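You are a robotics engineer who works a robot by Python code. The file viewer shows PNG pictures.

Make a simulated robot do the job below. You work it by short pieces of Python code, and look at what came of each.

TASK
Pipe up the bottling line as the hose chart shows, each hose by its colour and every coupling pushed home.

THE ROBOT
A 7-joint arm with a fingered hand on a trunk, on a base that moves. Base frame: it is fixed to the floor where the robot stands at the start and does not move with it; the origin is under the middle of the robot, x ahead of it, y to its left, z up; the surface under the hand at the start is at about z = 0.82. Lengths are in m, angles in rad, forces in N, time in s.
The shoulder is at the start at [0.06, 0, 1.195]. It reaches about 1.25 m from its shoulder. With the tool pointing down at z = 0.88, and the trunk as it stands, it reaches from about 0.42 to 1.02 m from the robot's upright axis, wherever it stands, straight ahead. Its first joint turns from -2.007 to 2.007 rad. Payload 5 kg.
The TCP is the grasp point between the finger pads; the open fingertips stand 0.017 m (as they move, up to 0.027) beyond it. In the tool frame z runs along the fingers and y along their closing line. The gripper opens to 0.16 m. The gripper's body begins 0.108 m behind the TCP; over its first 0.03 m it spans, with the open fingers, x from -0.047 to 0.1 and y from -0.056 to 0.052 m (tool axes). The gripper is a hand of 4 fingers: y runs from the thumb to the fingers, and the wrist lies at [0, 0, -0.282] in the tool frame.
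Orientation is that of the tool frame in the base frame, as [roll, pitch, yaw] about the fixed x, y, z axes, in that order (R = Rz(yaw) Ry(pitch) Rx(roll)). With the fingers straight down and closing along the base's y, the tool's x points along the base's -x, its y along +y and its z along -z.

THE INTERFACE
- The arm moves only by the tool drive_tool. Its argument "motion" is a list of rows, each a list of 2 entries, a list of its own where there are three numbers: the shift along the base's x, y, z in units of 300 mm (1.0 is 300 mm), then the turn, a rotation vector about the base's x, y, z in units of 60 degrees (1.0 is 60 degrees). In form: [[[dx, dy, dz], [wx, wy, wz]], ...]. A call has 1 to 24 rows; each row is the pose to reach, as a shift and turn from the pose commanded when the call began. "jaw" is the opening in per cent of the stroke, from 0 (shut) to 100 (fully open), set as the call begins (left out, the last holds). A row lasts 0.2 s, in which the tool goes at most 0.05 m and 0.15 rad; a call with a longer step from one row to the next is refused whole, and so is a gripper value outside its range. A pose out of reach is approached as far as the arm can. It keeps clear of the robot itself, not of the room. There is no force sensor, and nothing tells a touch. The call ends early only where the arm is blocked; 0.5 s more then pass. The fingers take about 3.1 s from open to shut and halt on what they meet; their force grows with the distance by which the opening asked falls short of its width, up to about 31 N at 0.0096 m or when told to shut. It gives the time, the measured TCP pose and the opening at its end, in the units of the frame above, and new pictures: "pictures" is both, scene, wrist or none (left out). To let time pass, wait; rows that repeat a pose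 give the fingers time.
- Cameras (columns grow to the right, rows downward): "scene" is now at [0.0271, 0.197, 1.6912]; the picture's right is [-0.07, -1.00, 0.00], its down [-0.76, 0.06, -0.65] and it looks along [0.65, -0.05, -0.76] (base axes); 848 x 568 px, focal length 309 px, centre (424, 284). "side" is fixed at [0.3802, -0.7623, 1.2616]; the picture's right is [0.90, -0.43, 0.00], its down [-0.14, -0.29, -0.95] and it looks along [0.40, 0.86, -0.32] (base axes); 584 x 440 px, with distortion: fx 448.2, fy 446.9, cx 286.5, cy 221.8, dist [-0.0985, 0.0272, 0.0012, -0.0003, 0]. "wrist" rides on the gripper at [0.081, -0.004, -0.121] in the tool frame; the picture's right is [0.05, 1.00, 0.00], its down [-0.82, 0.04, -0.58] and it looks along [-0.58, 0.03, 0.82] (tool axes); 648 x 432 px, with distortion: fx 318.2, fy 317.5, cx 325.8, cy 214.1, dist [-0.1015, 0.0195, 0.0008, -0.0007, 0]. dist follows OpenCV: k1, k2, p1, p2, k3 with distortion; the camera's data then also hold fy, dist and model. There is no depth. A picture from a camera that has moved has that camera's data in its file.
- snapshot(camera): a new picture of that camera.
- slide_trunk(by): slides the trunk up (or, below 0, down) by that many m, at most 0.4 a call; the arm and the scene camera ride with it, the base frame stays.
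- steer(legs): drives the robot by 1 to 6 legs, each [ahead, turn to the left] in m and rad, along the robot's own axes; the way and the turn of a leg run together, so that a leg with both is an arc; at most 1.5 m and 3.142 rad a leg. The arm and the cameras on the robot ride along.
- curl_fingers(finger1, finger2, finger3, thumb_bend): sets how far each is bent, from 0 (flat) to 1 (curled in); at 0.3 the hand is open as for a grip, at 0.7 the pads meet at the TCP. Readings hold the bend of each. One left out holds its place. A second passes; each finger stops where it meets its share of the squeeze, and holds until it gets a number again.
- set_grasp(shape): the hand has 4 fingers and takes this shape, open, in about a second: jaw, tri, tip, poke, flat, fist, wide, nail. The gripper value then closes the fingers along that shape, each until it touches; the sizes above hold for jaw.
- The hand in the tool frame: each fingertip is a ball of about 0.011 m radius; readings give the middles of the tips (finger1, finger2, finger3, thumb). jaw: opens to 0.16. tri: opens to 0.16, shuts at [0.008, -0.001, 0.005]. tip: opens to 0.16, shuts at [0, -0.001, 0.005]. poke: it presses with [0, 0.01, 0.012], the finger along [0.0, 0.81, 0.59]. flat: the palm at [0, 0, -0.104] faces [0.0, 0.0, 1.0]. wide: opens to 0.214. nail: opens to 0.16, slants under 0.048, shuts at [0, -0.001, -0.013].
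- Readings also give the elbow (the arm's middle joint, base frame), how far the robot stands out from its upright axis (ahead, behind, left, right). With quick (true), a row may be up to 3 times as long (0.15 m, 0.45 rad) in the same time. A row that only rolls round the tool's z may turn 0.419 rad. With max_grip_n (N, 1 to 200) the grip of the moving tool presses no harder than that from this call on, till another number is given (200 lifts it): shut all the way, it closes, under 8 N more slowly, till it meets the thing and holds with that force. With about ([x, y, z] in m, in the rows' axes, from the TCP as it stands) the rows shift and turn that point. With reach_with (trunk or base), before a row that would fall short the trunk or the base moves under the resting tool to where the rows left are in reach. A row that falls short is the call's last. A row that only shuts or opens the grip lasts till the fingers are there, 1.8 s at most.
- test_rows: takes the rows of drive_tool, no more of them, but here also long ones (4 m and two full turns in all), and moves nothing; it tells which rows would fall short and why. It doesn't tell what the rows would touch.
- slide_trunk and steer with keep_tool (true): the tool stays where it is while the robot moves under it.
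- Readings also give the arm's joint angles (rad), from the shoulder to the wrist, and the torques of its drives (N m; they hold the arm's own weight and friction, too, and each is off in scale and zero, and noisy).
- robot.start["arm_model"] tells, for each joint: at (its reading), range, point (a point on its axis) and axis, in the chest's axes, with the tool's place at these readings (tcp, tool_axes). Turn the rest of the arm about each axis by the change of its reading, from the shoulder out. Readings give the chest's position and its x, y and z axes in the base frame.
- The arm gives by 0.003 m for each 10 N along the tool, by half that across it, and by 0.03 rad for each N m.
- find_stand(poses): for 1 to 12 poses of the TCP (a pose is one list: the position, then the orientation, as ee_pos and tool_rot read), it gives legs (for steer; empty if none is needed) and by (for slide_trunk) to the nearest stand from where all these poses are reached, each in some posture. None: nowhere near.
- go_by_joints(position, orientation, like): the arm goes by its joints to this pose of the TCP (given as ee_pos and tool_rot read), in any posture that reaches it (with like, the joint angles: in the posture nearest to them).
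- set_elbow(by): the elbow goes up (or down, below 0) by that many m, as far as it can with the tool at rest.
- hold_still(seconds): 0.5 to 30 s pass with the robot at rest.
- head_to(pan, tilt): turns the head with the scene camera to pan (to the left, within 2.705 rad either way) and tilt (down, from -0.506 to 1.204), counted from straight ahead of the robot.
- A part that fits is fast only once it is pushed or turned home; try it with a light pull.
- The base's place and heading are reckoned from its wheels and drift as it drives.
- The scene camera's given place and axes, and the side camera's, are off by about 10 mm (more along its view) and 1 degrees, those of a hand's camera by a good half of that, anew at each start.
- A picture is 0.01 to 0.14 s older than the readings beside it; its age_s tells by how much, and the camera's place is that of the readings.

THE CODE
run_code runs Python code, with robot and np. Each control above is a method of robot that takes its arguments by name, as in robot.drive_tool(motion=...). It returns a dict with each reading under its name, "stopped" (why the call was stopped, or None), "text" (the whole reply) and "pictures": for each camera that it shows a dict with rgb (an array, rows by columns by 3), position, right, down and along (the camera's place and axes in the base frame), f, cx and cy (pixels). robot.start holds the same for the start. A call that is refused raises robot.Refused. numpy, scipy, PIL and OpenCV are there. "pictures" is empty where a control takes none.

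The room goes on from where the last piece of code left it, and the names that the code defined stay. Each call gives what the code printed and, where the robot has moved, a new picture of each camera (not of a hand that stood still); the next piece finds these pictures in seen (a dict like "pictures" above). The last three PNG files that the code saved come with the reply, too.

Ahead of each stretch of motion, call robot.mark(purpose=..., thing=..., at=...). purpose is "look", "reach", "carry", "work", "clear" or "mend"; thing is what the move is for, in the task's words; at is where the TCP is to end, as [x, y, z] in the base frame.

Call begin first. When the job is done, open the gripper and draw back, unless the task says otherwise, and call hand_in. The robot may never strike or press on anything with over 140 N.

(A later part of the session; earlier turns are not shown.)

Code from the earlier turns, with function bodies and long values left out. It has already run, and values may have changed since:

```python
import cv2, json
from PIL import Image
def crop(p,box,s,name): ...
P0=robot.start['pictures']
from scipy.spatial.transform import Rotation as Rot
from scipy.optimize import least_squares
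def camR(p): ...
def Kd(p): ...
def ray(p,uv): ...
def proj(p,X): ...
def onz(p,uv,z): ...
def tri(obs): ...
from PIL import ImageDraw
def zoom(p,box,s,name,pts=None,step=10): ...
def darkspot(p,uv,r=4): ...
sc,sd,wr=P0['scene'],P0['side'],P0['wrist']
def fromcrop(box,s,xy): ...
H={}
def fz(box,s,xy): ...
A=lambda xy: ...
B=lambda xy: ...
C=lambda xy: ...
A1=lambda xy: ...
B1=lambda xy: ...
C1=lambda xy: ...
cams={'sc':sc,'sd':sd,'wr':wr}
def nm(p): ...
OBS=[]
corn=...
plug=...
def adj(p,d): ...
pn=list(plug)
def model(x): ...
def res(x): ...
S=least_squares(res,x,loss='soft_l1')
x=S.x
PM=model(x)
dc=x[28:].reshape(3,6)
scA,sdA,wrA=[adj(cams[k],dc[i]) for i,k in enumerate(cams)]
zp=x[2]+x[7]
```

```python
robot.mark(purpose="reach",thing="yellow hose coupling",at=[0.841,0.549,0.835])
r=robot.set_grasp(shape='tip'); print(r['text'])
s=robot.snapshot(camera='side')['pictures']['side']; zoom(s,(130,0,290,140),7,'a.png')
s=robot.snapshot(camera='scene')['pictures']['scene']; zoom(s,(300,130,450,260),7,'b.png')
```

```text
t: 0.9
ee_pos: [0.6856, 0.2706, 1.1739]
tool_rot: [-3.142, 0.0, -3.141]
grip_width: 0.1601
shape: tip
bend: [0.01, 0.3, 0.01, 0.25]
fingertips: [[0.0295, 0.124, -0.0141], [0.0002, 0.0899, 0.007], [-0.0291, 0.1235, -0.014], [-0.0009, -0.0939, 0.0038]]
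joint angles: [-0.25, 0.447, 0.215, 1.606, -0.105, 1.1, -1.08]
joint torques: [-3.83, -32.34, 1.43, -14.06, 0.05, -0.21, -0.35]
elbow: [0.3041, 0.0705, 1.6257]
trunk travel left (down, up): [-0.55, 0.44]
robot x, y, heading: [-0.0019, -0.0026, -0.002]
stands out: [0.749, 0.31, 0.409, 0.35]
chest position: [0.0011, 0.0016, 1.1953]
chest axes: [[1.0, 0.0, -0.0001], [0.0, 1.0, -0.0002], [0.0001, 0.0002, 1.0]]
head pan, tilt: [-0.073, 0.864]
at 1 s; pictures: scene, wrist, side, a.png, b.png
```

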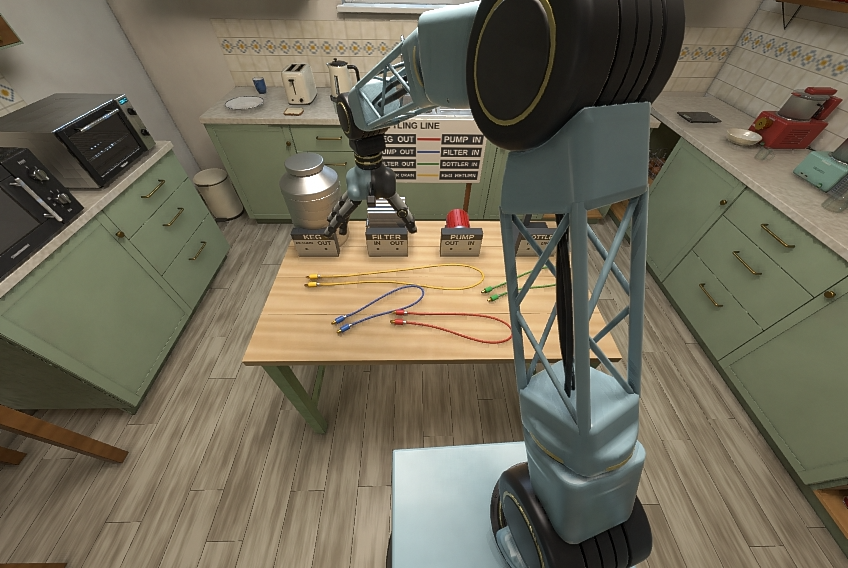

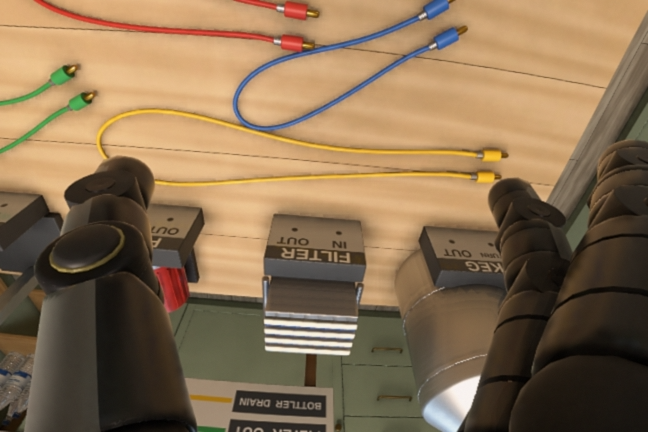

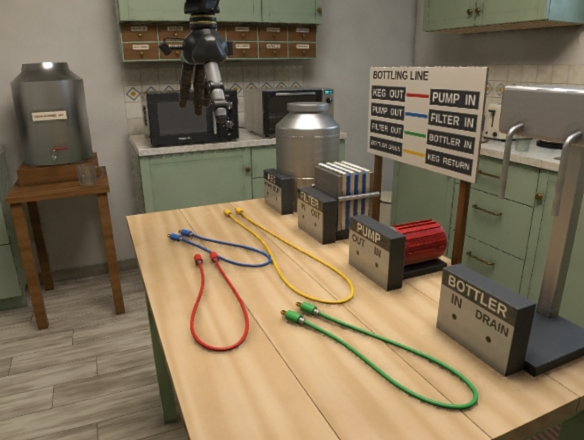

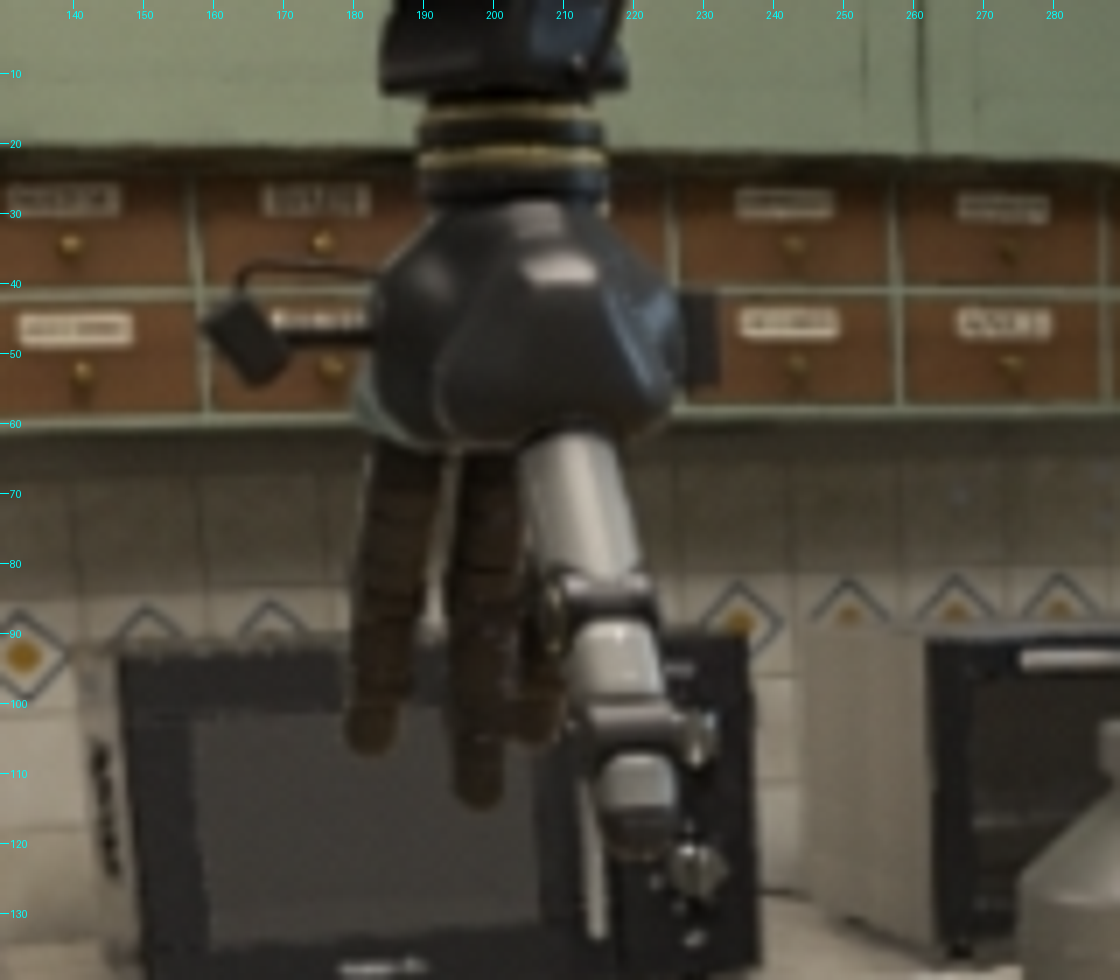

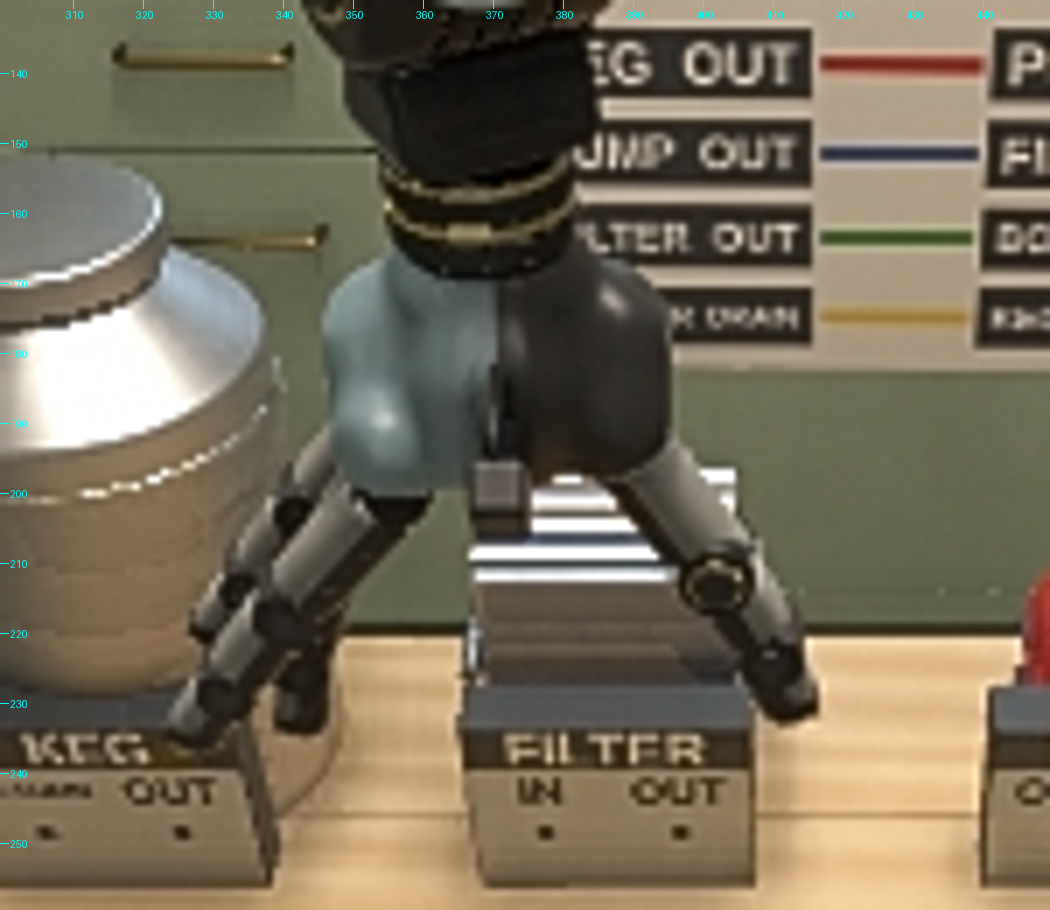

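```python
def RT(psi,al=40,rho=0):
    a=np.radians(al)
    R0=np.array([[-np.cos(a),0,np.sin(a)],[0,1,0],[-np.sin(a),0,-np.cos(a)]])
    return Rot.from_euler('z',psi,degrees=True).as_matrix()@Rot.from_euler('x',rho,degrees=True).as_matrix()@R0
def Rof(r): return Rot.from_euler('xyz',r['tool_rot']).as_matrix()
ST={'p':np.array(r['ee_pos']),'R':Rof(r),'r':r}
def rows_of(poses):
    return [[list(map(float,(p-ST['p'])/0.3)),list(map(float,Rot.from_matrix(R@ST['R'].T).as_rotvec()/(np.pi/3)))] for p,R in poses]
def test(poses): print(robot.test_rows(motion=rows_of(poses))['text'])
print(robot.test_rows.__doc__)
seq=[(PM['y1']+[0,0,.006],RT(93)),(PM['y1']+[-0.05,-0.2,.2],RT(60)),(PM['BD']+[-0.02,0,.004],RT(-3))]
test(seq)
test([(PM['y2']+[0,0,.006],RT(94)),(PM['KR']+[-0.02,0,.004],RT(-3))])
test([(PM['b1']+[0,0,.006],RT(122)),(PM['PO']+[-0.02,0,.004],RT(-3))])
test([(PM['g2']+[0,0,.006],RT(112)),(PM['FO']+[-0.02,0,.004],RT(-3))])
test([(PM['r2']+[0,0,.006],RT(85)),(PM['KO']+[-0.02,0,.004],RT(-3))])
```

```text
None
every row is in reach
fingertips at the last pose, as now bent (base frame): [[0.87, -0.245, 0.86], [0.905, -0.281, 0.863], [0.916, -0.247, 0.898], [0.893, -0.463, 0.865]]
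every row is in reach
fingertips at the last pose, as now bent (base frame): [[0.915, 0.711, 0.86], [0.95, 0.676, 0.863], [0.961, 0.709, 0.898], [0.938, 0.493, 0.865]]
every row is in reach
fingertips at the last pose, as now bent (base frame): [[0.888, 0.141, 0.86], [0.923, 0.105, 0.863], [0.934, 0.139, 0.898], [0.911, -0.077, 0.865]]
would fall short: row 1 (row 1: the arm would meet the robot's body; short by 0.021 m and 0.087 rad; another posture of the arm reaches the last pose; with reach_with the robot looks for a place from which the rows are in reach)
fingertips at the last pose, as now bent (base frame): [[0.898, 0.355, 0.86], [0.933, 0.32, 0.863], [0.944, 0.353, 0.898], [0.921, 0.137, 0.865]]
every row is in reach
fingertips at the last pose, as now bent (base frame): [[0.912, 0.636, 0.86], [0.946, 0.6, 0.863], [0.958, 0.633, 0.898], [0.935, 0.417, 0.865]]
at 1 s; pictures: scene, wrist, side
```

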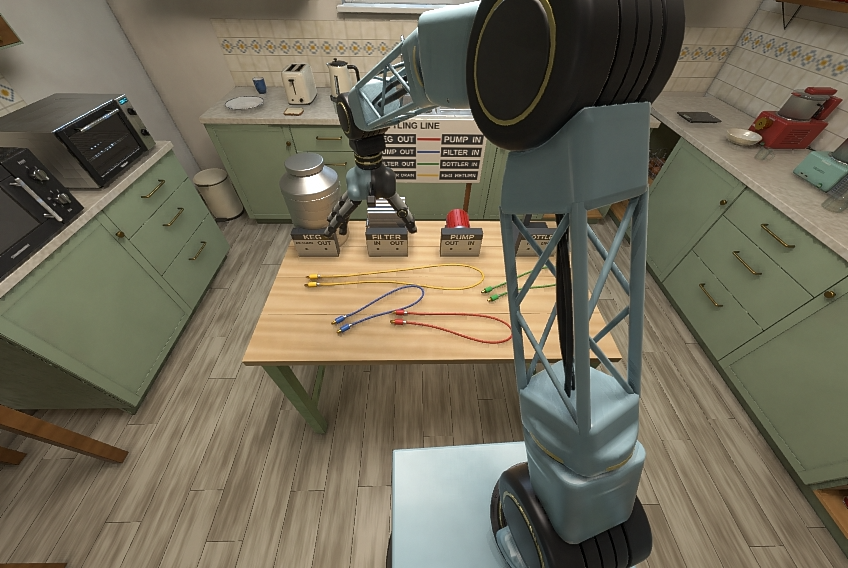

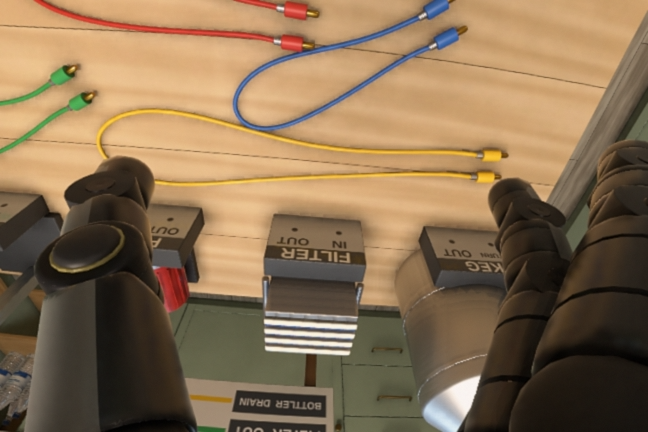

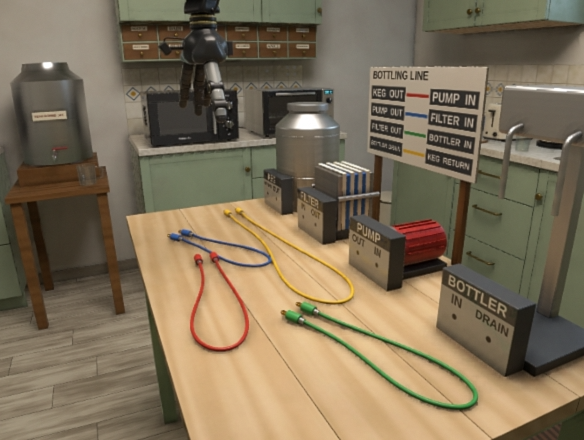

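```python
from scipy.interpolate import CubicSpline, PchipInterpolator
from scipy.spatial.transform import Slerp, RotationSpline
VIEWS=[]
def plan(wps,v=0.042,w=0.125,nmin=2,ease=True):
    ps=[ST['p']]+[np.array(a,float) for a,b in wps]; Rs=[ST['R']]+[b for a,b in wps]
    RR=Rot.from_matrix(Rs)
    seg=[max(np.linalg.norm(ps[i+1]-ps[i])/v,(RR[i+1]*RR[i].inv()).magnitude()/w,1e-3) for i in range(len(wps))]
    t=np.r_[0,np.cumsum(seg)]
    fp=PchipInterpolator(t,np.array(ps)) if len(wps)>1 else (lambda u:ps[0]+np.outer(u/t[-1],ps[1]-ps[0]))
    fr=Slerp(t,RR)
    u=np.linspace(0,t[-1],600); P=fp(u); Q=fr(u)
    ds=np.maximum(np.linalg.norm(np.diff(P,axis=0),axis=1)/v,(Q[1:]*Q[:-1].inv()).magnitude()/w)+1e-9
    s=np.r_[0,np.cumsum(ds)]
    n=max(nmin,int(np.ceil(s[-1]+(1.5 if ease else 0))))
    wt=np.ones(n)
    if ease and n>=4: wt[0]=.5; wt[-1]=.35; wt[-2]=.75
    uu=np.interp(np.cumsum(wt)/wt.sum()*s[-1],s,u); uu[-1]=t[-1]
    return list(zip(fp(uu),fr(np.clip(uu,0,t[-1])).as_matrix()))
def brief(r):
    e=np.array(r['ee_pos'])-ST['p']; er=Rot.from_matrix(Rof(r)@ST['R'].T).as_rotvec()
    print('t',r['t'],'stopped',r['stopped'],'pos',r['ee_pos'],'err mm',np.round(e*1e3,1),'rot err deg',np.round(np.degrees(er),2),'grip',r['grip_width'])
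    print('  q',r['joint angles'],'tau',r['joint torques'],'\n  tips',r['fingertips'],'chest',r['chest position'],'elbow',r['elbow'])
def run(poses,pictures='wrist',tag=None,**kw):
    while poses:
        ch,poses=poses[:24],poses[24:]
        k=dict(kw)
        if not poses and pictures: k['pictures']=pictures
        r=robot.drive_tool(motion=rows_of(ch),**k)
        ST['p'],ST['R']=np.array(ch[-1][0]),ch[-1][1]; ST['r']=r
        if r['stopped']:
            print('STOPPED',r['text']); break
    brief(r)
    if pictures and tag:
        pic=robot.snapshot(camera='wrist')['pictures']['wrist']; V[tag]=dict(pic=pic,p=np.array(r['ee_pos']),R=Rof(r),r=r)
    return r
V={'start':dict(pic=wr,p=np.array(robot.start['ee_pos']),R=Rof(robot.start),r=robot.start)}
pre=PM['y1']+[0.004,-0.02,0.075]
poses=plan([(pre,RT(93,40,3))]); print(len(poses))
robot.mark(purpose="reach",thing="yellow hose coupling",at=list(map(float,pre)))
r=run(poses,jaw=18,tag='y1pre')
zoom(V['y1pre']['pic'],(164,100,504,400),4,'a.png')
```

```text
16
t 4.7 stopped None pos [0.8477, 0.5291, 0.9049] err mm [ 2.6 -0.3 -0.5] rot err deg [-0.23  0.01  0.09] grip 0.0301
  q [-0.03, 1.353, 0.916, 1.009, -0.272, 0.808, -2.749] tau [-4.59, -47.09, 14.01, -8.22, 1.19, -0.45, -0.05] 
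  tips [[0.0305, 0.1251, -0.0147], [0.0001, 0.0246, 0.0065], [-0.0297, 0.1248, -0.0154], [0.0007, -0.0271, 0.004]] chest [0.0009, 0.0015, 1.1953] elbow [0.5519, 0.0518, 1.2766]
at 5 s; pictures: scene, wrist, side, a.png
```

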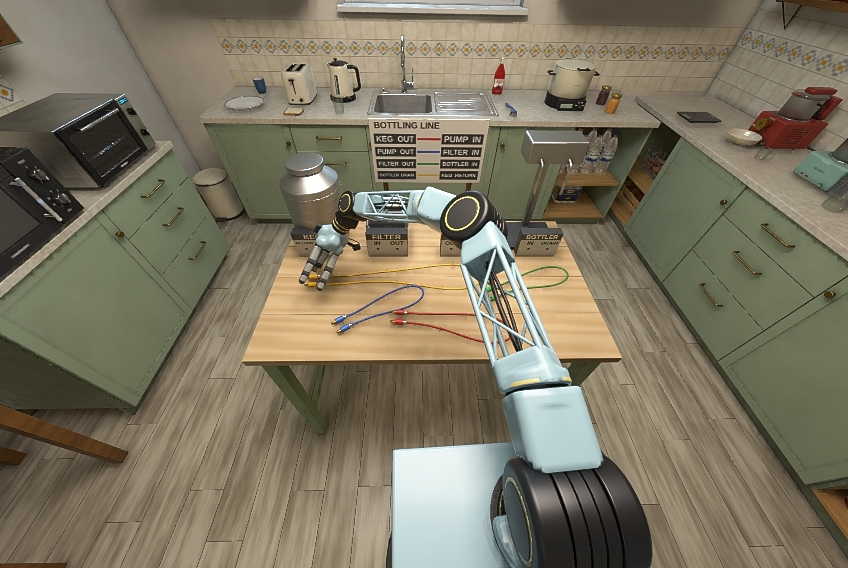

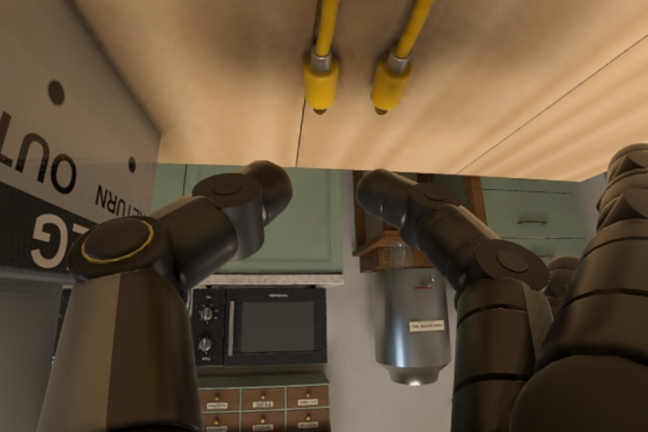

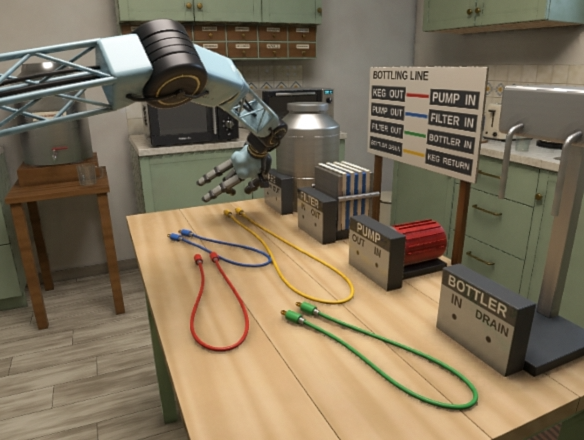

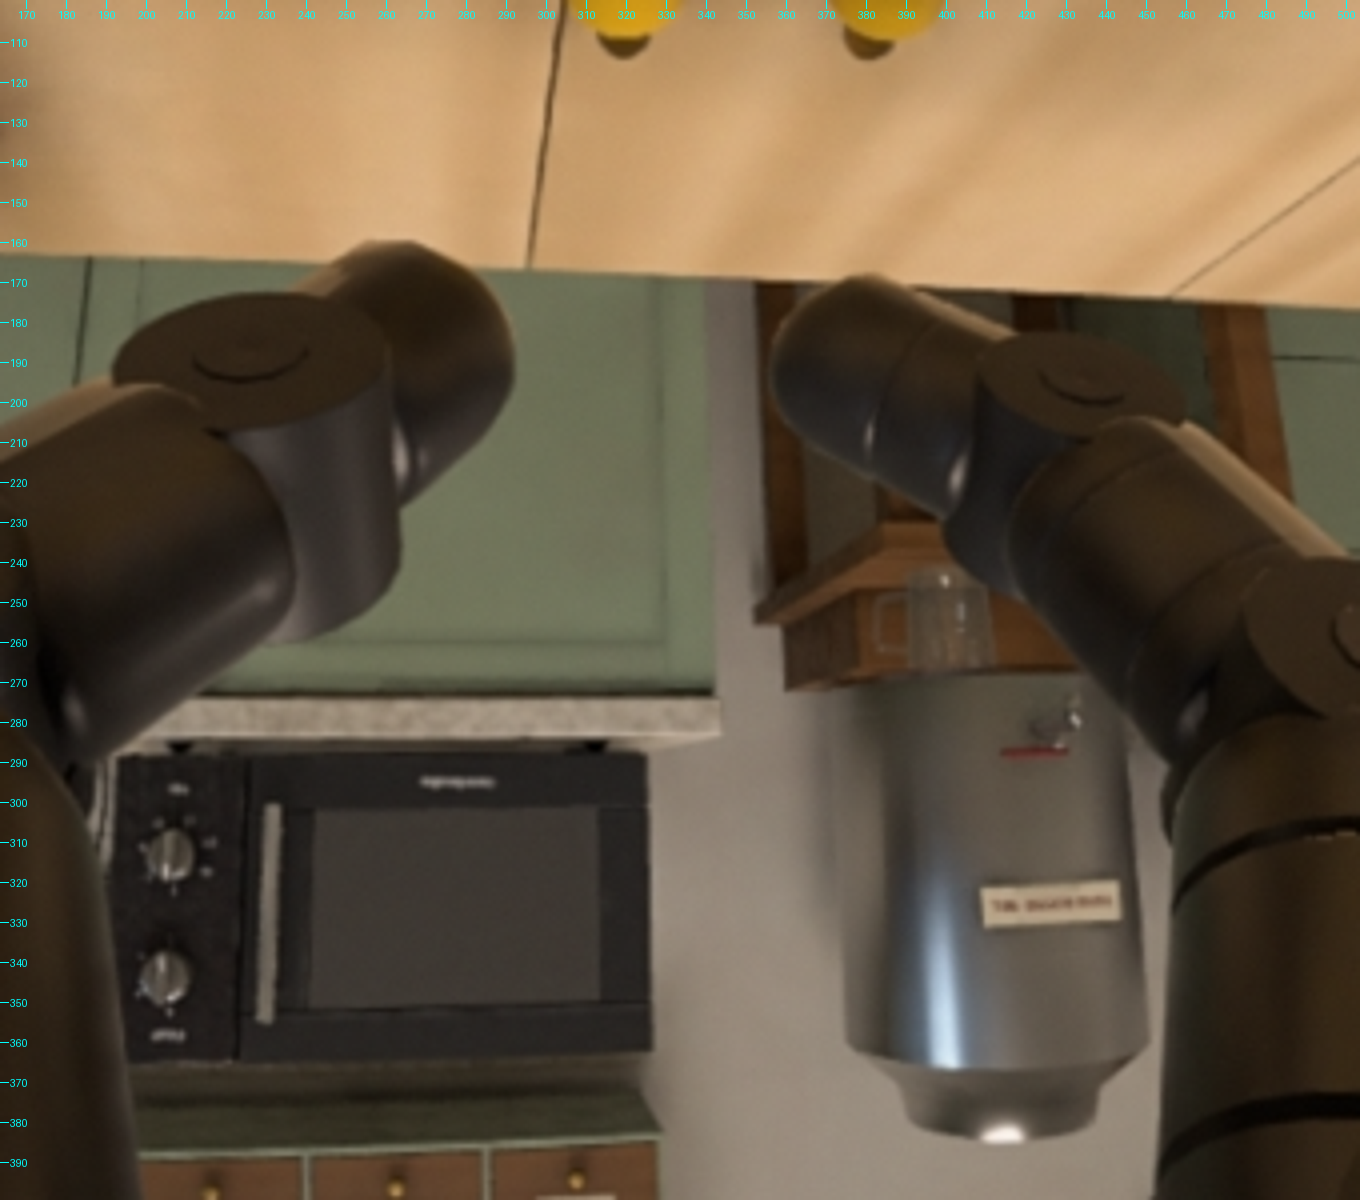

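```python
for k in V:
    p=V[k]['pic']; print(k,V[k]['R'].T@(p['position']-V[k]['p']),(V[k]['R'].T@camR(p)).T.ravel())
p=V['y1pre']['pic']
zoom(p,(280,0,440,130),8,'a.png')
zoom(p,(0,40,200,290),5,'b.png')
SC1=seen['scene']; SD1=seen['side']; print({a:b for a,b in SC1.items() if a!='rgb'})
zoom(SC1,(470,120,640,380),5,'c.png')
print(robot.hold_still.__doc__)
```

```text
start [ 0.0806 -0.0032 -0.1211] [ 0.0516  0.9987  0.0011 -0.8163  0.0428 -0.5761 -0.5754  0.0288  0.8174]
y1pre [ 0.0812 -0.003  -0.1197] [ 0.052   0.9986 -0.     -0.8156  0.0424 -0.577  -0.5763  0.03    0.8167]
{'position': array([0.0269, 0.1969, 1.6912]), 'right': array([-0.0742, -0.9972,  0.0001]), 'down': array([-0.7584,  0.0564, -0.6493]), 'along': array([ 0.6475, -0.0482, -0.7605]), 'f': 308.7, 'cx': 424.0, 'cy': 284.0, 'age_s': 0.112}
None
at 5 s; pictures: a.png, b.png, c.png
```

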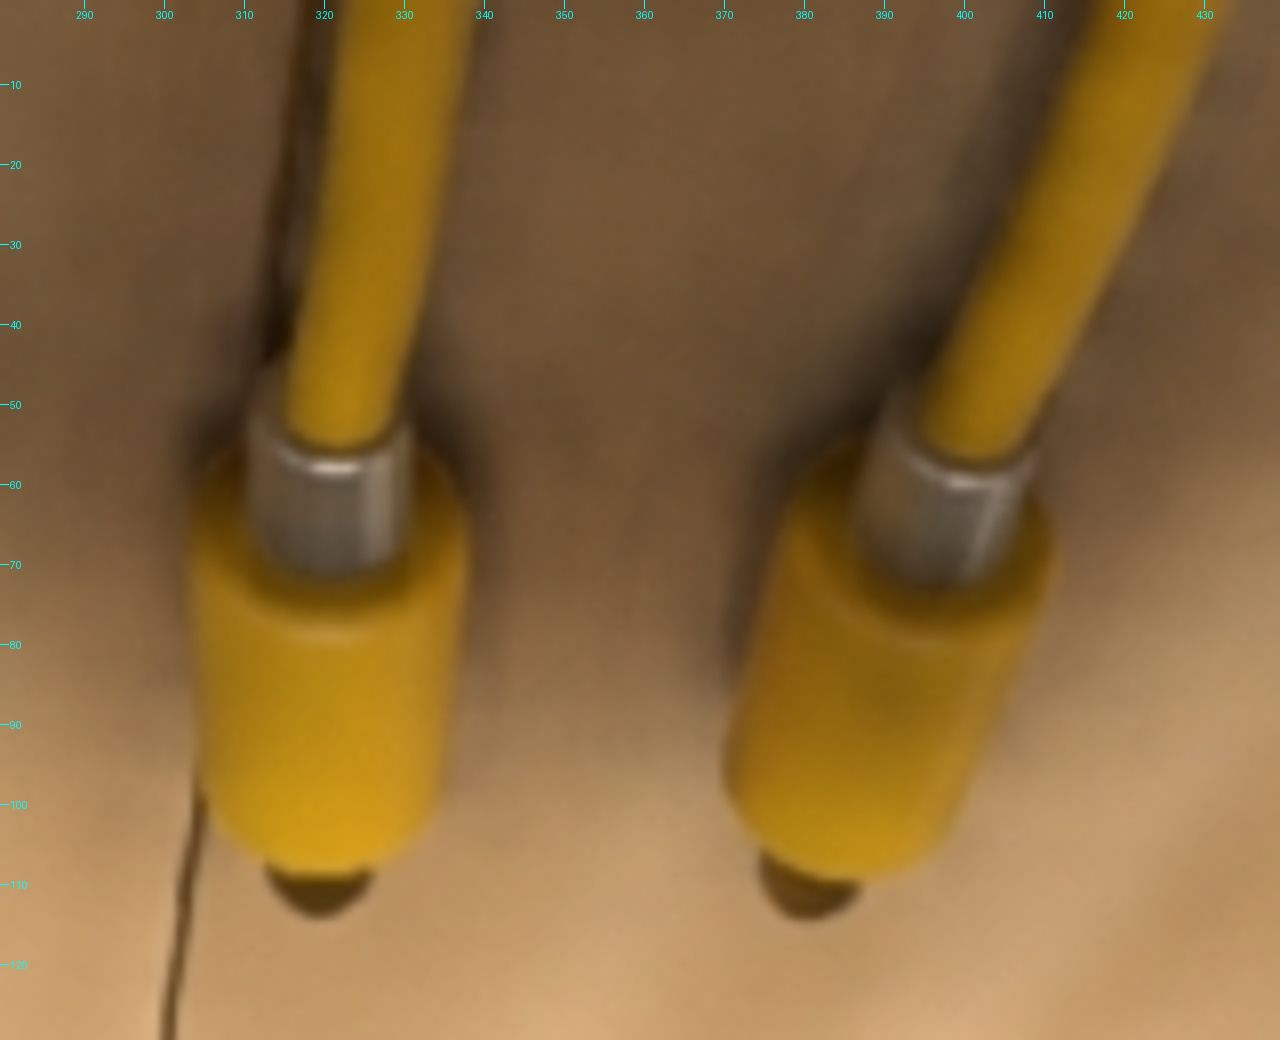

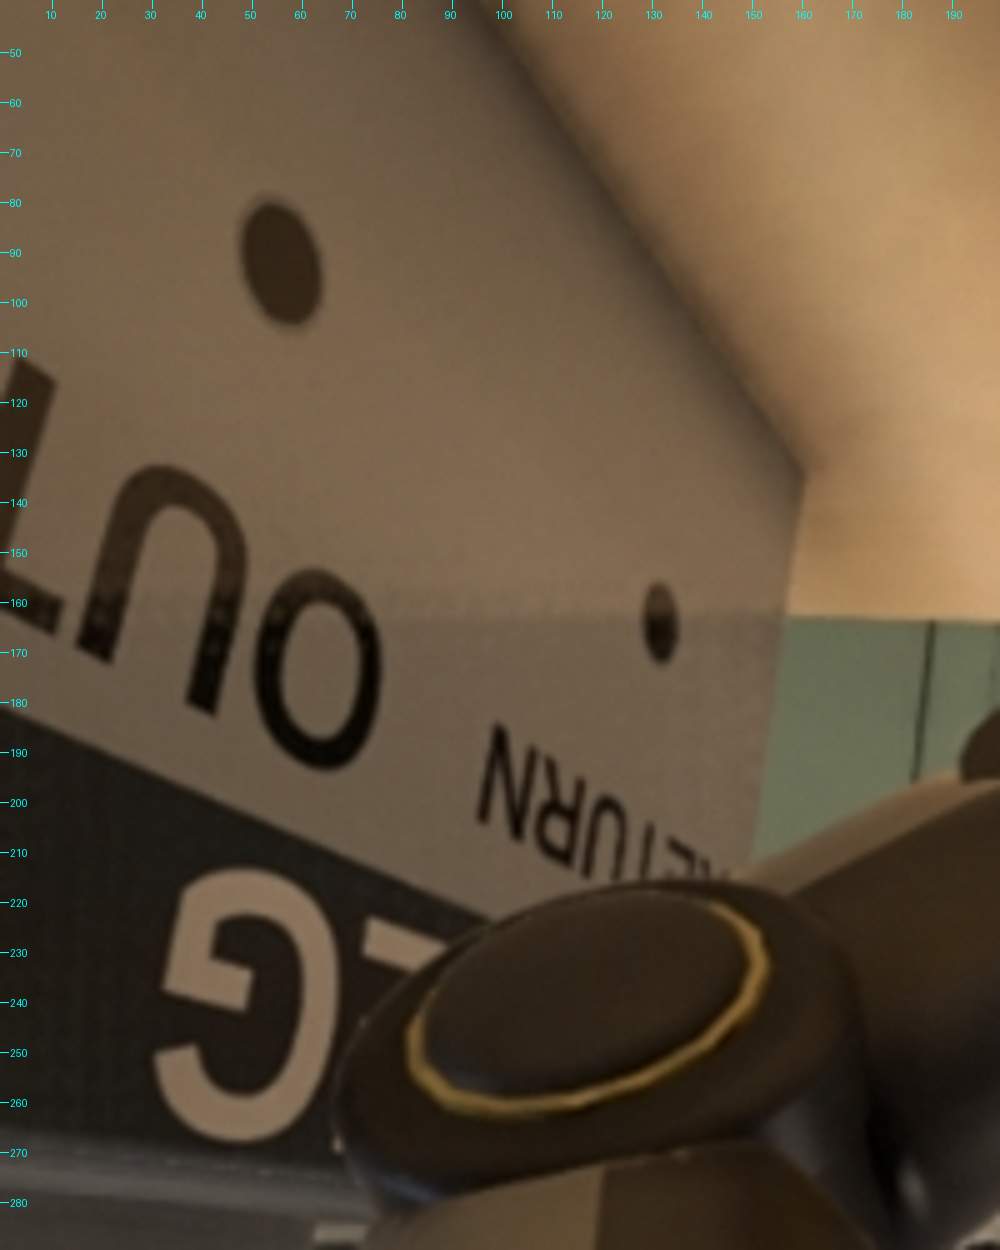

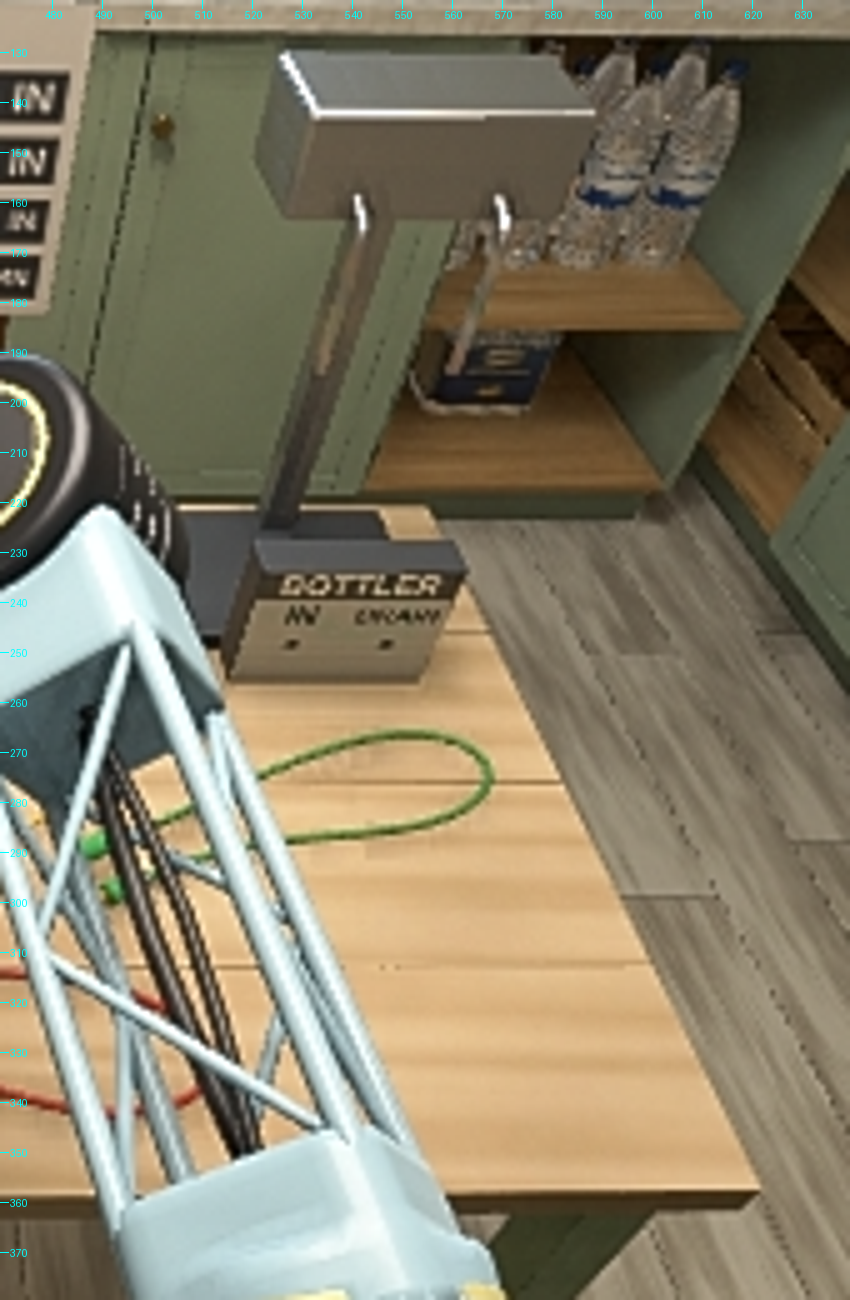

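```python
for i in range(2):
    s=robot.snapshot(camera='wrist'); print(list(s.keys())); print(s['text'][:400])
    p=s['pictures']['wrist']; print(p['position'],p['right'],p['along'])
print(V['y1pre']['pic']['position'], r['pictures']['wrist']['position'], seen['wrist']['position'], ST['p'])
```

```text
['stopped', 'text', 'taken', 'pictures']
taken
[0.8603 0.3906 0.9448] [-0.9954 -0.0935  0.0195] [-0.0953  0.9616 -0.2571]
['stopped', 'text', 'taken', 'pictures']
taken
[0.8603 0.3906 0.9448] [-0.9954 -0.0935  0.0195] [-0.0953  0.9616 -0.2571]
[0.8603 0.3906 0.9448] [0.8603 0.3906 0.9448] [0.8603 0.3906 0.9448] [0.8451 0.5294 0.9054]
at 5 s; pictures: none, as the robot has not moved
```

```python
from scipy.ndimage import map_coordinates, gaussian_filter1d
from scipy.spatial import ConvexHull
def axis_of(psi,el): return np.array([np.cos(el)*np.cos(psi),np.cos(el)*np.sin(psi),np.sin(el)])
def circ(c,a,r,n=64):
    u=np.cross(a,[0,0,1.]); u/=np.linalg.norm(u); w=np.cross(u,a); t=np.linspace(0,2*np.pi,n,endpoint=False)
    return c+r*(np.outer(np.cos(t),u)+np.outer(np.sin(t),w))
def body_pts(c,a,rb,Lb,e=0.001):
    return np.vstack([circ(c+a*s*(Lb/2-e*(1-np.sin(t))),a,rb-e*(1-np.cos(t))) for s in(-1,1) for t in (0,np.pi/4,np.pi/2)])
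def hull_eq(P2): return ConvexHull(P2)
def sdist(P2,E):
    eq=ConvexHull(P2).equations; return (E@eq[:,:2].T+eq[:,2]).max(1)
def outline(P2,step=1.5):
    h=ConvexHull(P2); Q=P2[h.vertices]; Q=np.vstack([Q,Q[:1]]); s=np.r_[0,np.cumsum(np.linalg.norm(np.diff(Q,axis=0),axis=1))]
    u=np.arange(0,s[-1],step); O=np.stack([np.interp(u,s,Q[:,0]),np.interp(u,s,Q[:,1])],1)
    T=np.roll(O,-1,0)-np.roll(O,1,0); T/=np.linalg.norm(T,axis=1)[:,None]; N=np.stack([T[:,1],-T[:,0]],1)
    if ((O-O.mean(0))*N).sum()<0: N=-N
    return O,N
def colorness(c,col):
    c=np.asarray(c,float); R,G,B=c[...,0],c[...,1],c[...,2]; m=c.max(-1)+8
    return {'y':(np.minimum(R*.8,G)-B*1.0)/m*1.6-0.35,'r':(R-np.maximum(G,B))/m*1.5-0.35,'g':(G-np.maximum(R,B))/m*2+0.1,'b':(B-np.maximum(R,G))/m*2+0.1}[col]
def edges(rgb,O,N,col,w=4,excl=None):
    t=np.arange(-w-2,w+2.01,.25); E=[]
    for o,n in zip(O,N):
        if excl is not None and excl(o): continue
        X=o+np.outer(t,n)
        if X.min()<0 or X[:,0].max()>rgb.shape[1]-1 or X[:,1].max()>rgb.shape[0]-1: continue
        pr=np.stack([map_coordinates(rgb[...,k].astype(float),[X[:,1],X[:,0]],order=1) for k in range(3)],1)
        cn=colorness(pr,col); g=-np.gradient(gaussian_filter1d(cn,2)); i=8+np.argmax(g[8:-8])
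        a,b=max(i-9,0),min(i+9,len(t)-1)
        if cn[a]-cn[b]<0.25 or cn[a]<0.35: continue
        d=pr[a]-pr[b]; f=(pr[a:b+1]-pr[b])@d/(d@d)
        if np.linalg.norm(d)<20: continue
        f2=(cn[a:b+1]-cn[b])/(cn[a]-cn[b])
        ff=np.clip(f,0,1)
        te=t[a]+np.trapezoid(ff,dx=.25) if hasattr(np,'trapezoid') else t[a]+np.trapz(ff,dx=.25)
        E.append(o+te*n)
    return np.array(E).reshape(-1,2)
RB,LB=0.0095,0.029
def plug_excl(p,c,a):
    fer=proj(p,np.vstack([circ(c-a*LB/2,a,0.0065),circ(c-a*(LB/2+.03),a,0.0065)]))
    eq=ConvexHull(fer).equations
    return lambda o:(eq[:,:2]@o+eq[:,2]).max()<1.5
def draw_plug(p,c,a,box,s,name,E=None,extra=None,rb=None,lb=None):
    rb=rb or RB; lb=lb or LB
    im=zoom(p,box,s,None); d=ImageDraw.Draw(im)
    T=lambda q:((q[0]-box[0]+.5)*s,(q[1]-box[1]+.5)*s)
    cs=[circ(c-a*lb/2,a,rb),circ(c+a*lb/2,a,rb),circ(c+a*(lb/2+.0125),a,.0037),circ(c-a*(lb/2+.01),a,.0055),circ(c-a*(lb/2),a,.0055)]+(extra or [])
    for Q in cs:
        q=proj(p,Q); d.line([T(x) for x in np.vstack([q,q[:1]])],fill=(255,0,255))
    if E is not None:
        for q in E: X,Y=T(q); d.ellipse([X-1.5,Y-1.5,X+1.5,Y+1.5],fill=(0,255,255))
    if name: im.save(name)
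    return im
def fit_plug(p,c,a,col,free_z=True,el_sig=0.01,w=(6,4,3),zsig=None,excl2=None):
    x0=np.r_[c,np.arctan2(a[1],a[0]),np.arcsin(a[2])]; x=x0.copy()
    for ww in w:
        c_,a_=x[:3],axis_of(x[3],x[4])
        O,N=outline(proj(p,body_pts(c_,a_,RB,LB))); ex=plug_excl(p,c_,a_)
        E=edges(p['rgb'],O,N,col,ww,(lambda o:ex(o) or excl2(o)) if excl2 else ex)
        def f(x): return np.r_[sdist(proj(p,body_pts(x[:3],axis_of(x[3],x[4]),RB,LB)),E)/0.5,(x[:2]-x0[:2])/.02,(x[2]-x0[2])/(zsig or .02),(x[3]-x0[3])/.3,(x[4]-x0[4])/el_sig]
        S=least_squares(f,x,loss='soft_l1',x_scale=[.001,.001,.001,.02,.02],diff_step=None); x=S.x
    return x,E,np.sqrt(np.mean(S.fun[:-5]**2))*.5
p=V['y1pre']['pic']; PE={}
for k,uv,ps in (('y1',(320,81),93),('y2',(391,81),94)):
    c=onz(p,uv,0.8304); xx,E,rms=fit_plug(p,c,axis_of(np.radians(ps),0),'y'); print(k,xx[:3],np.degrees(xx[3:]),len(E),rms); PE[k]=(xx,E)
    draw_plug(p,xx[:3],axis_of(*xx[3:]),(280,30,440,130),8,k+'.png',E)
```

```text
y1 [0.8466 0.5468 0.8229] [92.7583  0.1443] 79 0.9064980425461674
y2 [0.8051 0.5458 0.8218] [93.5762  0.1279] 75 0.7051878644721161
at 5 s; pictures: y1.png, y2.png
```

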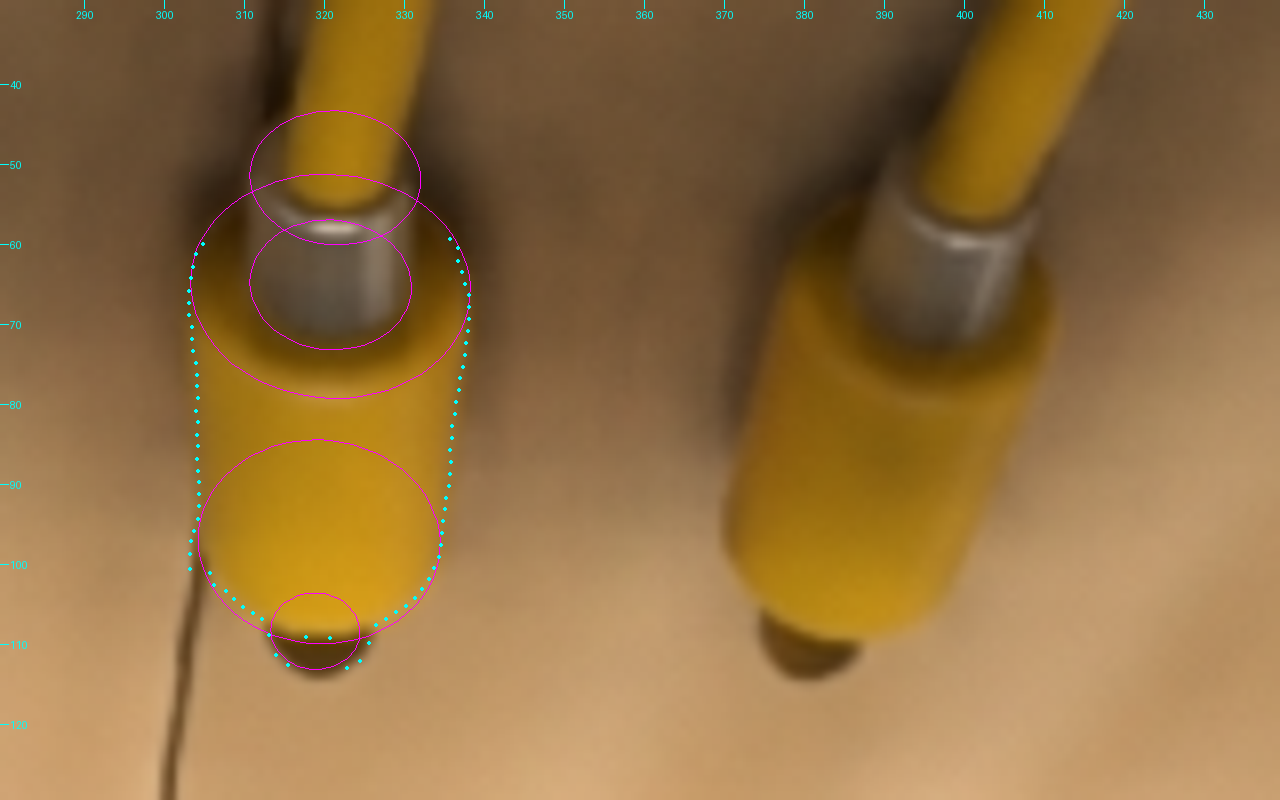

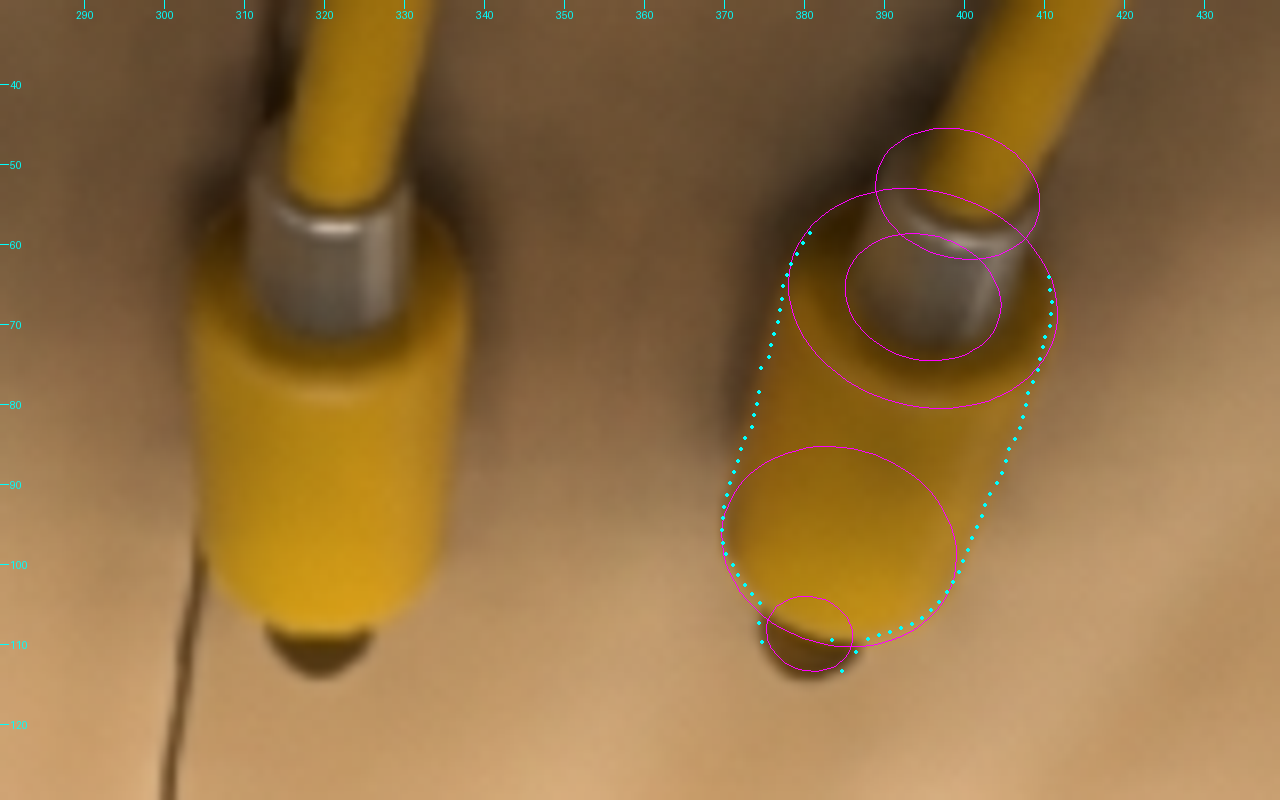

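```python
def blob(p,uv,rad):
    g=p['rgb'].astype(float).mean(2); c=np.array(uv,float)
    # edge points of a dark ellipse along rays, then ellipse fit
    for it in range(2):
        E=[]
        for t in np.linspace(0,2*np.pi,48,endpoint=False):
            n=np.array([np.cos(t),np.sin(t)]); s=np.arange(0,rad,.2); X=c+np.outer(s,n)
            pr=map_coordinates(g,[X[:,1],X[:,0]],order=1); gr=np.gradient(gaussian_filter1d(pr,3)); i=np.argmax(gr)
            a,b=max(i-8,0),min(i+9,len(s)); w=np.clip(gr[a:b]-0.3*gr[i],0,None); E.append(c+n*(w@s[a:b])/w.sum())
        E=np.array(E,np.float32); el=cv2.fitEllipse(E); c=np.array(el[0])
    return c,el[1],E
def adjc(p,d):
    q=dict(p); R=camR(p); q['position']=np.array(p['position'])+R@d[:3]
    q['right'],q['down'],q['along']=(R@Rot.from_rotvec(d[3:]).as_matrix()).T; return q
PTS=[(n,{'wr':'start'}.get(c,c),uv,s*1.3) for n,c,uv,s in OBS if not (c=='wr' and n in plug)]
p=V['y1pre']['pic']
for n,uv in(('KO',(56,92)),('KR',(131.5,164))):
    c,ax,E=blob(p,uv,18 if n=='KO' else 12); print(n,c,ax); PTS.append((n,'y1pre',c,0.3))
PTS.append(('K_bl','y1pre',fz((0,40),5,(806,475)),1.0))
PTS.append(('BD','sc',darkspot(SC1,(546.6,248.4),2),.4))
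for n,xy in dict(B_br=(417,682),B_tl=(261,570),B_tr=(467,570)).items(): PTS.append((n,'sc',fz((470,120),5,xy),.8))
OUT=[]
for k in PE:
    xx,E=PE[k]; dd=sdist(proj(p,body_pts(xx[:3],axis_of(*xx[3:]),RB,LB)),E); OUT.append((k,'y1pre',E[np.abs(dd)<1.1][::2]))
PS0=dict(y1=93,y2=94,b1=122,b2=120,r1=85,r2=85,g1=112,g2=112)
for k in ['y1','y2','b1','r1','r2','g1','g2']:
    xx,E,rms=fit_plug(wrA,PM[k],axis_of(np.radians(PS0[k]),0),k[0],w=(2,2),zsig=.002); print(k,xx[:3],np.degrees(xx[3:]),len(E),rms); OUT.append((k,'start',E[::2]))
PAR=dict(pan=np.r_[x[:7]],ys=x[8:12].copy(),dim=np.array([RB,LB,0.]),he=np.zeros(6),sc=np.zeros(6),sd=np.zeros(6))
for k in plug: PAR['pl_'+k]=np.r_[PM[k][:2],np.radians(PS0[k])]
def pmodel(Q):
    xx=np.r_[Q['pan'],Q['dim'][0],Q['ys'],np.zeros(16)]; P=model(xx)
    for k in Q:
        if k.startswith('pl_'): P[k[3:]]=np.r_[Q[k][:2],Q['pan'][2]+Q['dim'][0]]
    return P
def camof(Q,c):
    if c in('sc','sd'): return adjc(cams[c],Q[c])
    return adjc(V[c]['pic'],Q['he']+Q.get('v_'+c,np.zeros(6)))
VS=np.array([.0004]*3+[.001]*3)
def BA(verbose=True):
    global PAR,PM
    for c in set([o[1] for o in PTS]+[o[1] for o in OUT]):
        if c not in('sc','sd'): PAR.setdefault('v_'+c,np.zeros(6))
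    keys=list(PAR); sz=np.cumsum([0]+[len(PAR[k]) for k in keys])
    un=lambda x:{k:x[sz[i]:sz[i+1]] for i,k in enumerate(keys)}
    cn=set([o[1] for o in PTS]+[o[1] for o in OUT])
    def f(x):
        Q=un(x); P=pmodel(Q); C={c:camof(Q,c) for c in cn}
        r=[(proj(C[c],P[n])-uv)/s for n,c,uv,s in PTS]
        for n,c,E in OUT:
            r.append((sdist(proj(C[c],body_pts(P[n],axis_of(Q['pl_'+n][2],0),Q['dim'][0],Q['dim'][1])),E)-Q['dim'][2])/0.8)
        r+= [Q['he']/np.array([.004]*3+[.007]*3),Q['sc']/np.array([.007,.007,.012]+[.012]*3),Q['sd']/np.array([.007,.007,.012]+[.012]*3),[Q['dim'][2]/.2]]
        r+=[Q[k]/VS for k in keys if k.startswith('v_')]+[[(Q[k][2]-PAR[k][2])/1.] for k in keys if k.startswith('pl_')]
        return np.concatenate(r)
    S=least_squares(f,np.concatenate([PAR[k] for k in keys]),loss='soft_l1',f_scale=1.5,x_scale='jac',max_nfev=25)
    PAR=un(S.x); SG=un(np.sqrt(np.diag(np.linalg.pinv(S.jac.T@S.jac)))); PM=pmodel(PAR)
    if verbose:
        for k in keys:
            if not k.startswith('pl_'): print(k,PAR[k],'+-',SG[k] if not k.startswith('v_') else '')
        print([(o[0],o[1],np.round(r*o[3],1)) for o,r in zip(PTS,S.fun[:2*len(PTS)].reshape(-1,2)) if np.abs(r).max()>2])
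    return SG
SG=BA()
for k in plug: print(k,PM[k],np.degrees(PAR['pl_'+k][2]),SG['pl_'+k])
cp=camof(PAR,'y1pre'); v=V['y1pre']
tips=np.array(v['r']['fingertips'])@v['R'].T+v['p']; print(proj(cp,tips[[1,3]]),proj(v['pic'],tips[[1,3]]),np.linalg.norm(tips[[1,3]]-cp['position'],axis=1))
```

```text
KO [55.8265 92.4203] (15.472557067871094, 25.159992218017578)
KR [131.6055 164.0973] (6.740649700164795, 16.19853401184082)
y1 [0.8427 0.547  0.8287] [90.1081 -0.0261] 29 0.5066943836364471
y2 [0.803  0.5444 0.8283] [92.2146 -0.0421] 30 0.4882465720993078
b1 [0.6387 0.4284 0.8275] [122.4181   0.0112] 43 0.24939504001570492
r1 [0.6576 0.2234 0.8296] [84.0743 -0.1139] 39 0.4173644352640512
r2 [0.6183 0.2281 0.83  ] [82.2502 -0.0918] 28 0.3637486995104138
g1 [ 0.7425 -0.0977  0.8293] [113.9354  -0.0004] 21 0.346798788852446
g2 [ 0.7038 -0.1126  0.8284] [114.5403   0.0012] 25 0.3459818299180582
pan [ 0.9363 -0.0514  0.8184  0.0433  0.1172  0.0797  0.0383] +- [0.0022 0.0037 0.0035 0.0005 0.0008 0.0005 0.0003]
ys [ 0.5973  0.3147  0.0228 -0.2894] +- [0.0028 0.0023 0.0027 0.0037]
dim [ 0.0093  0.0279 -0.0779] +- [0.0001 0.0005 0.1267]
he [-0.0011  0.0019  0.0027 -0.0034 -0.0026  0.0038] +- [0.0017 0.003  0.0023 0.0026 0.0028 0.0031]
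sc [ 0.0006  0.002  -0.0044  0.0165  0.0088 -0.0134] +- [0.0044 0.0056 0.0048 0.0048 0.0039 0.003 ]
sd [ 0.0009  0.0015 -0.0024 -0.0013  0.0117  0.0167] +- [0.0044 0.0036 0.0065 0.0018 0.0036 0.003 ]
v_start [-0.     -0.      0.      0.0001  0.0002 -0.0003] +- 
v_y1pre [-0.      0.     -0.     -0.0002 -0.0002  0.0004] +- 
[('K_tr', 'sc', array([-1.7,  0.1]))]
y1 [0.8479 0.5463 0.8277] 92.69069486853888 [0.0018 0.0015 0.0104]
y2 [0.8079 0.5444 0.8277] 93.45293548771859 [0.0017 0.0014 0.0108]
b1 [0.6426 0.4279 0.8277] 121.82437723519483 [0.0014 0.0013 0.0335]
b2 [0.6054 0.4058 0.8277] 119.99999999999999 [0.0022 0.0025 1.    ]
r1 [0.6612 0.2232 0.8277] 83.91621634781694 [0.0017 0.0017 0.034 ]
r2 [0.6222 0.2281 0.8277] 83.27012260173292 [0.0017 0.0017 0.0396]
g1 [ 0.7463 -0.1031  0.8277] 114.58375623906953 [0.0024 0.0034 0.0424]
g2 [ 0.7072 -0.1168  0.8277] 115.22075325690736 [0.0025 0.0033 0.0342]
[[379.2477 196.6662]
 [267.0591 193.9998]] [[375.0616 202.4048]
 [264.8354 199.4318]] [0.1502 0.1468]
at 5 s; pictures: none, as the robot has not moved
```

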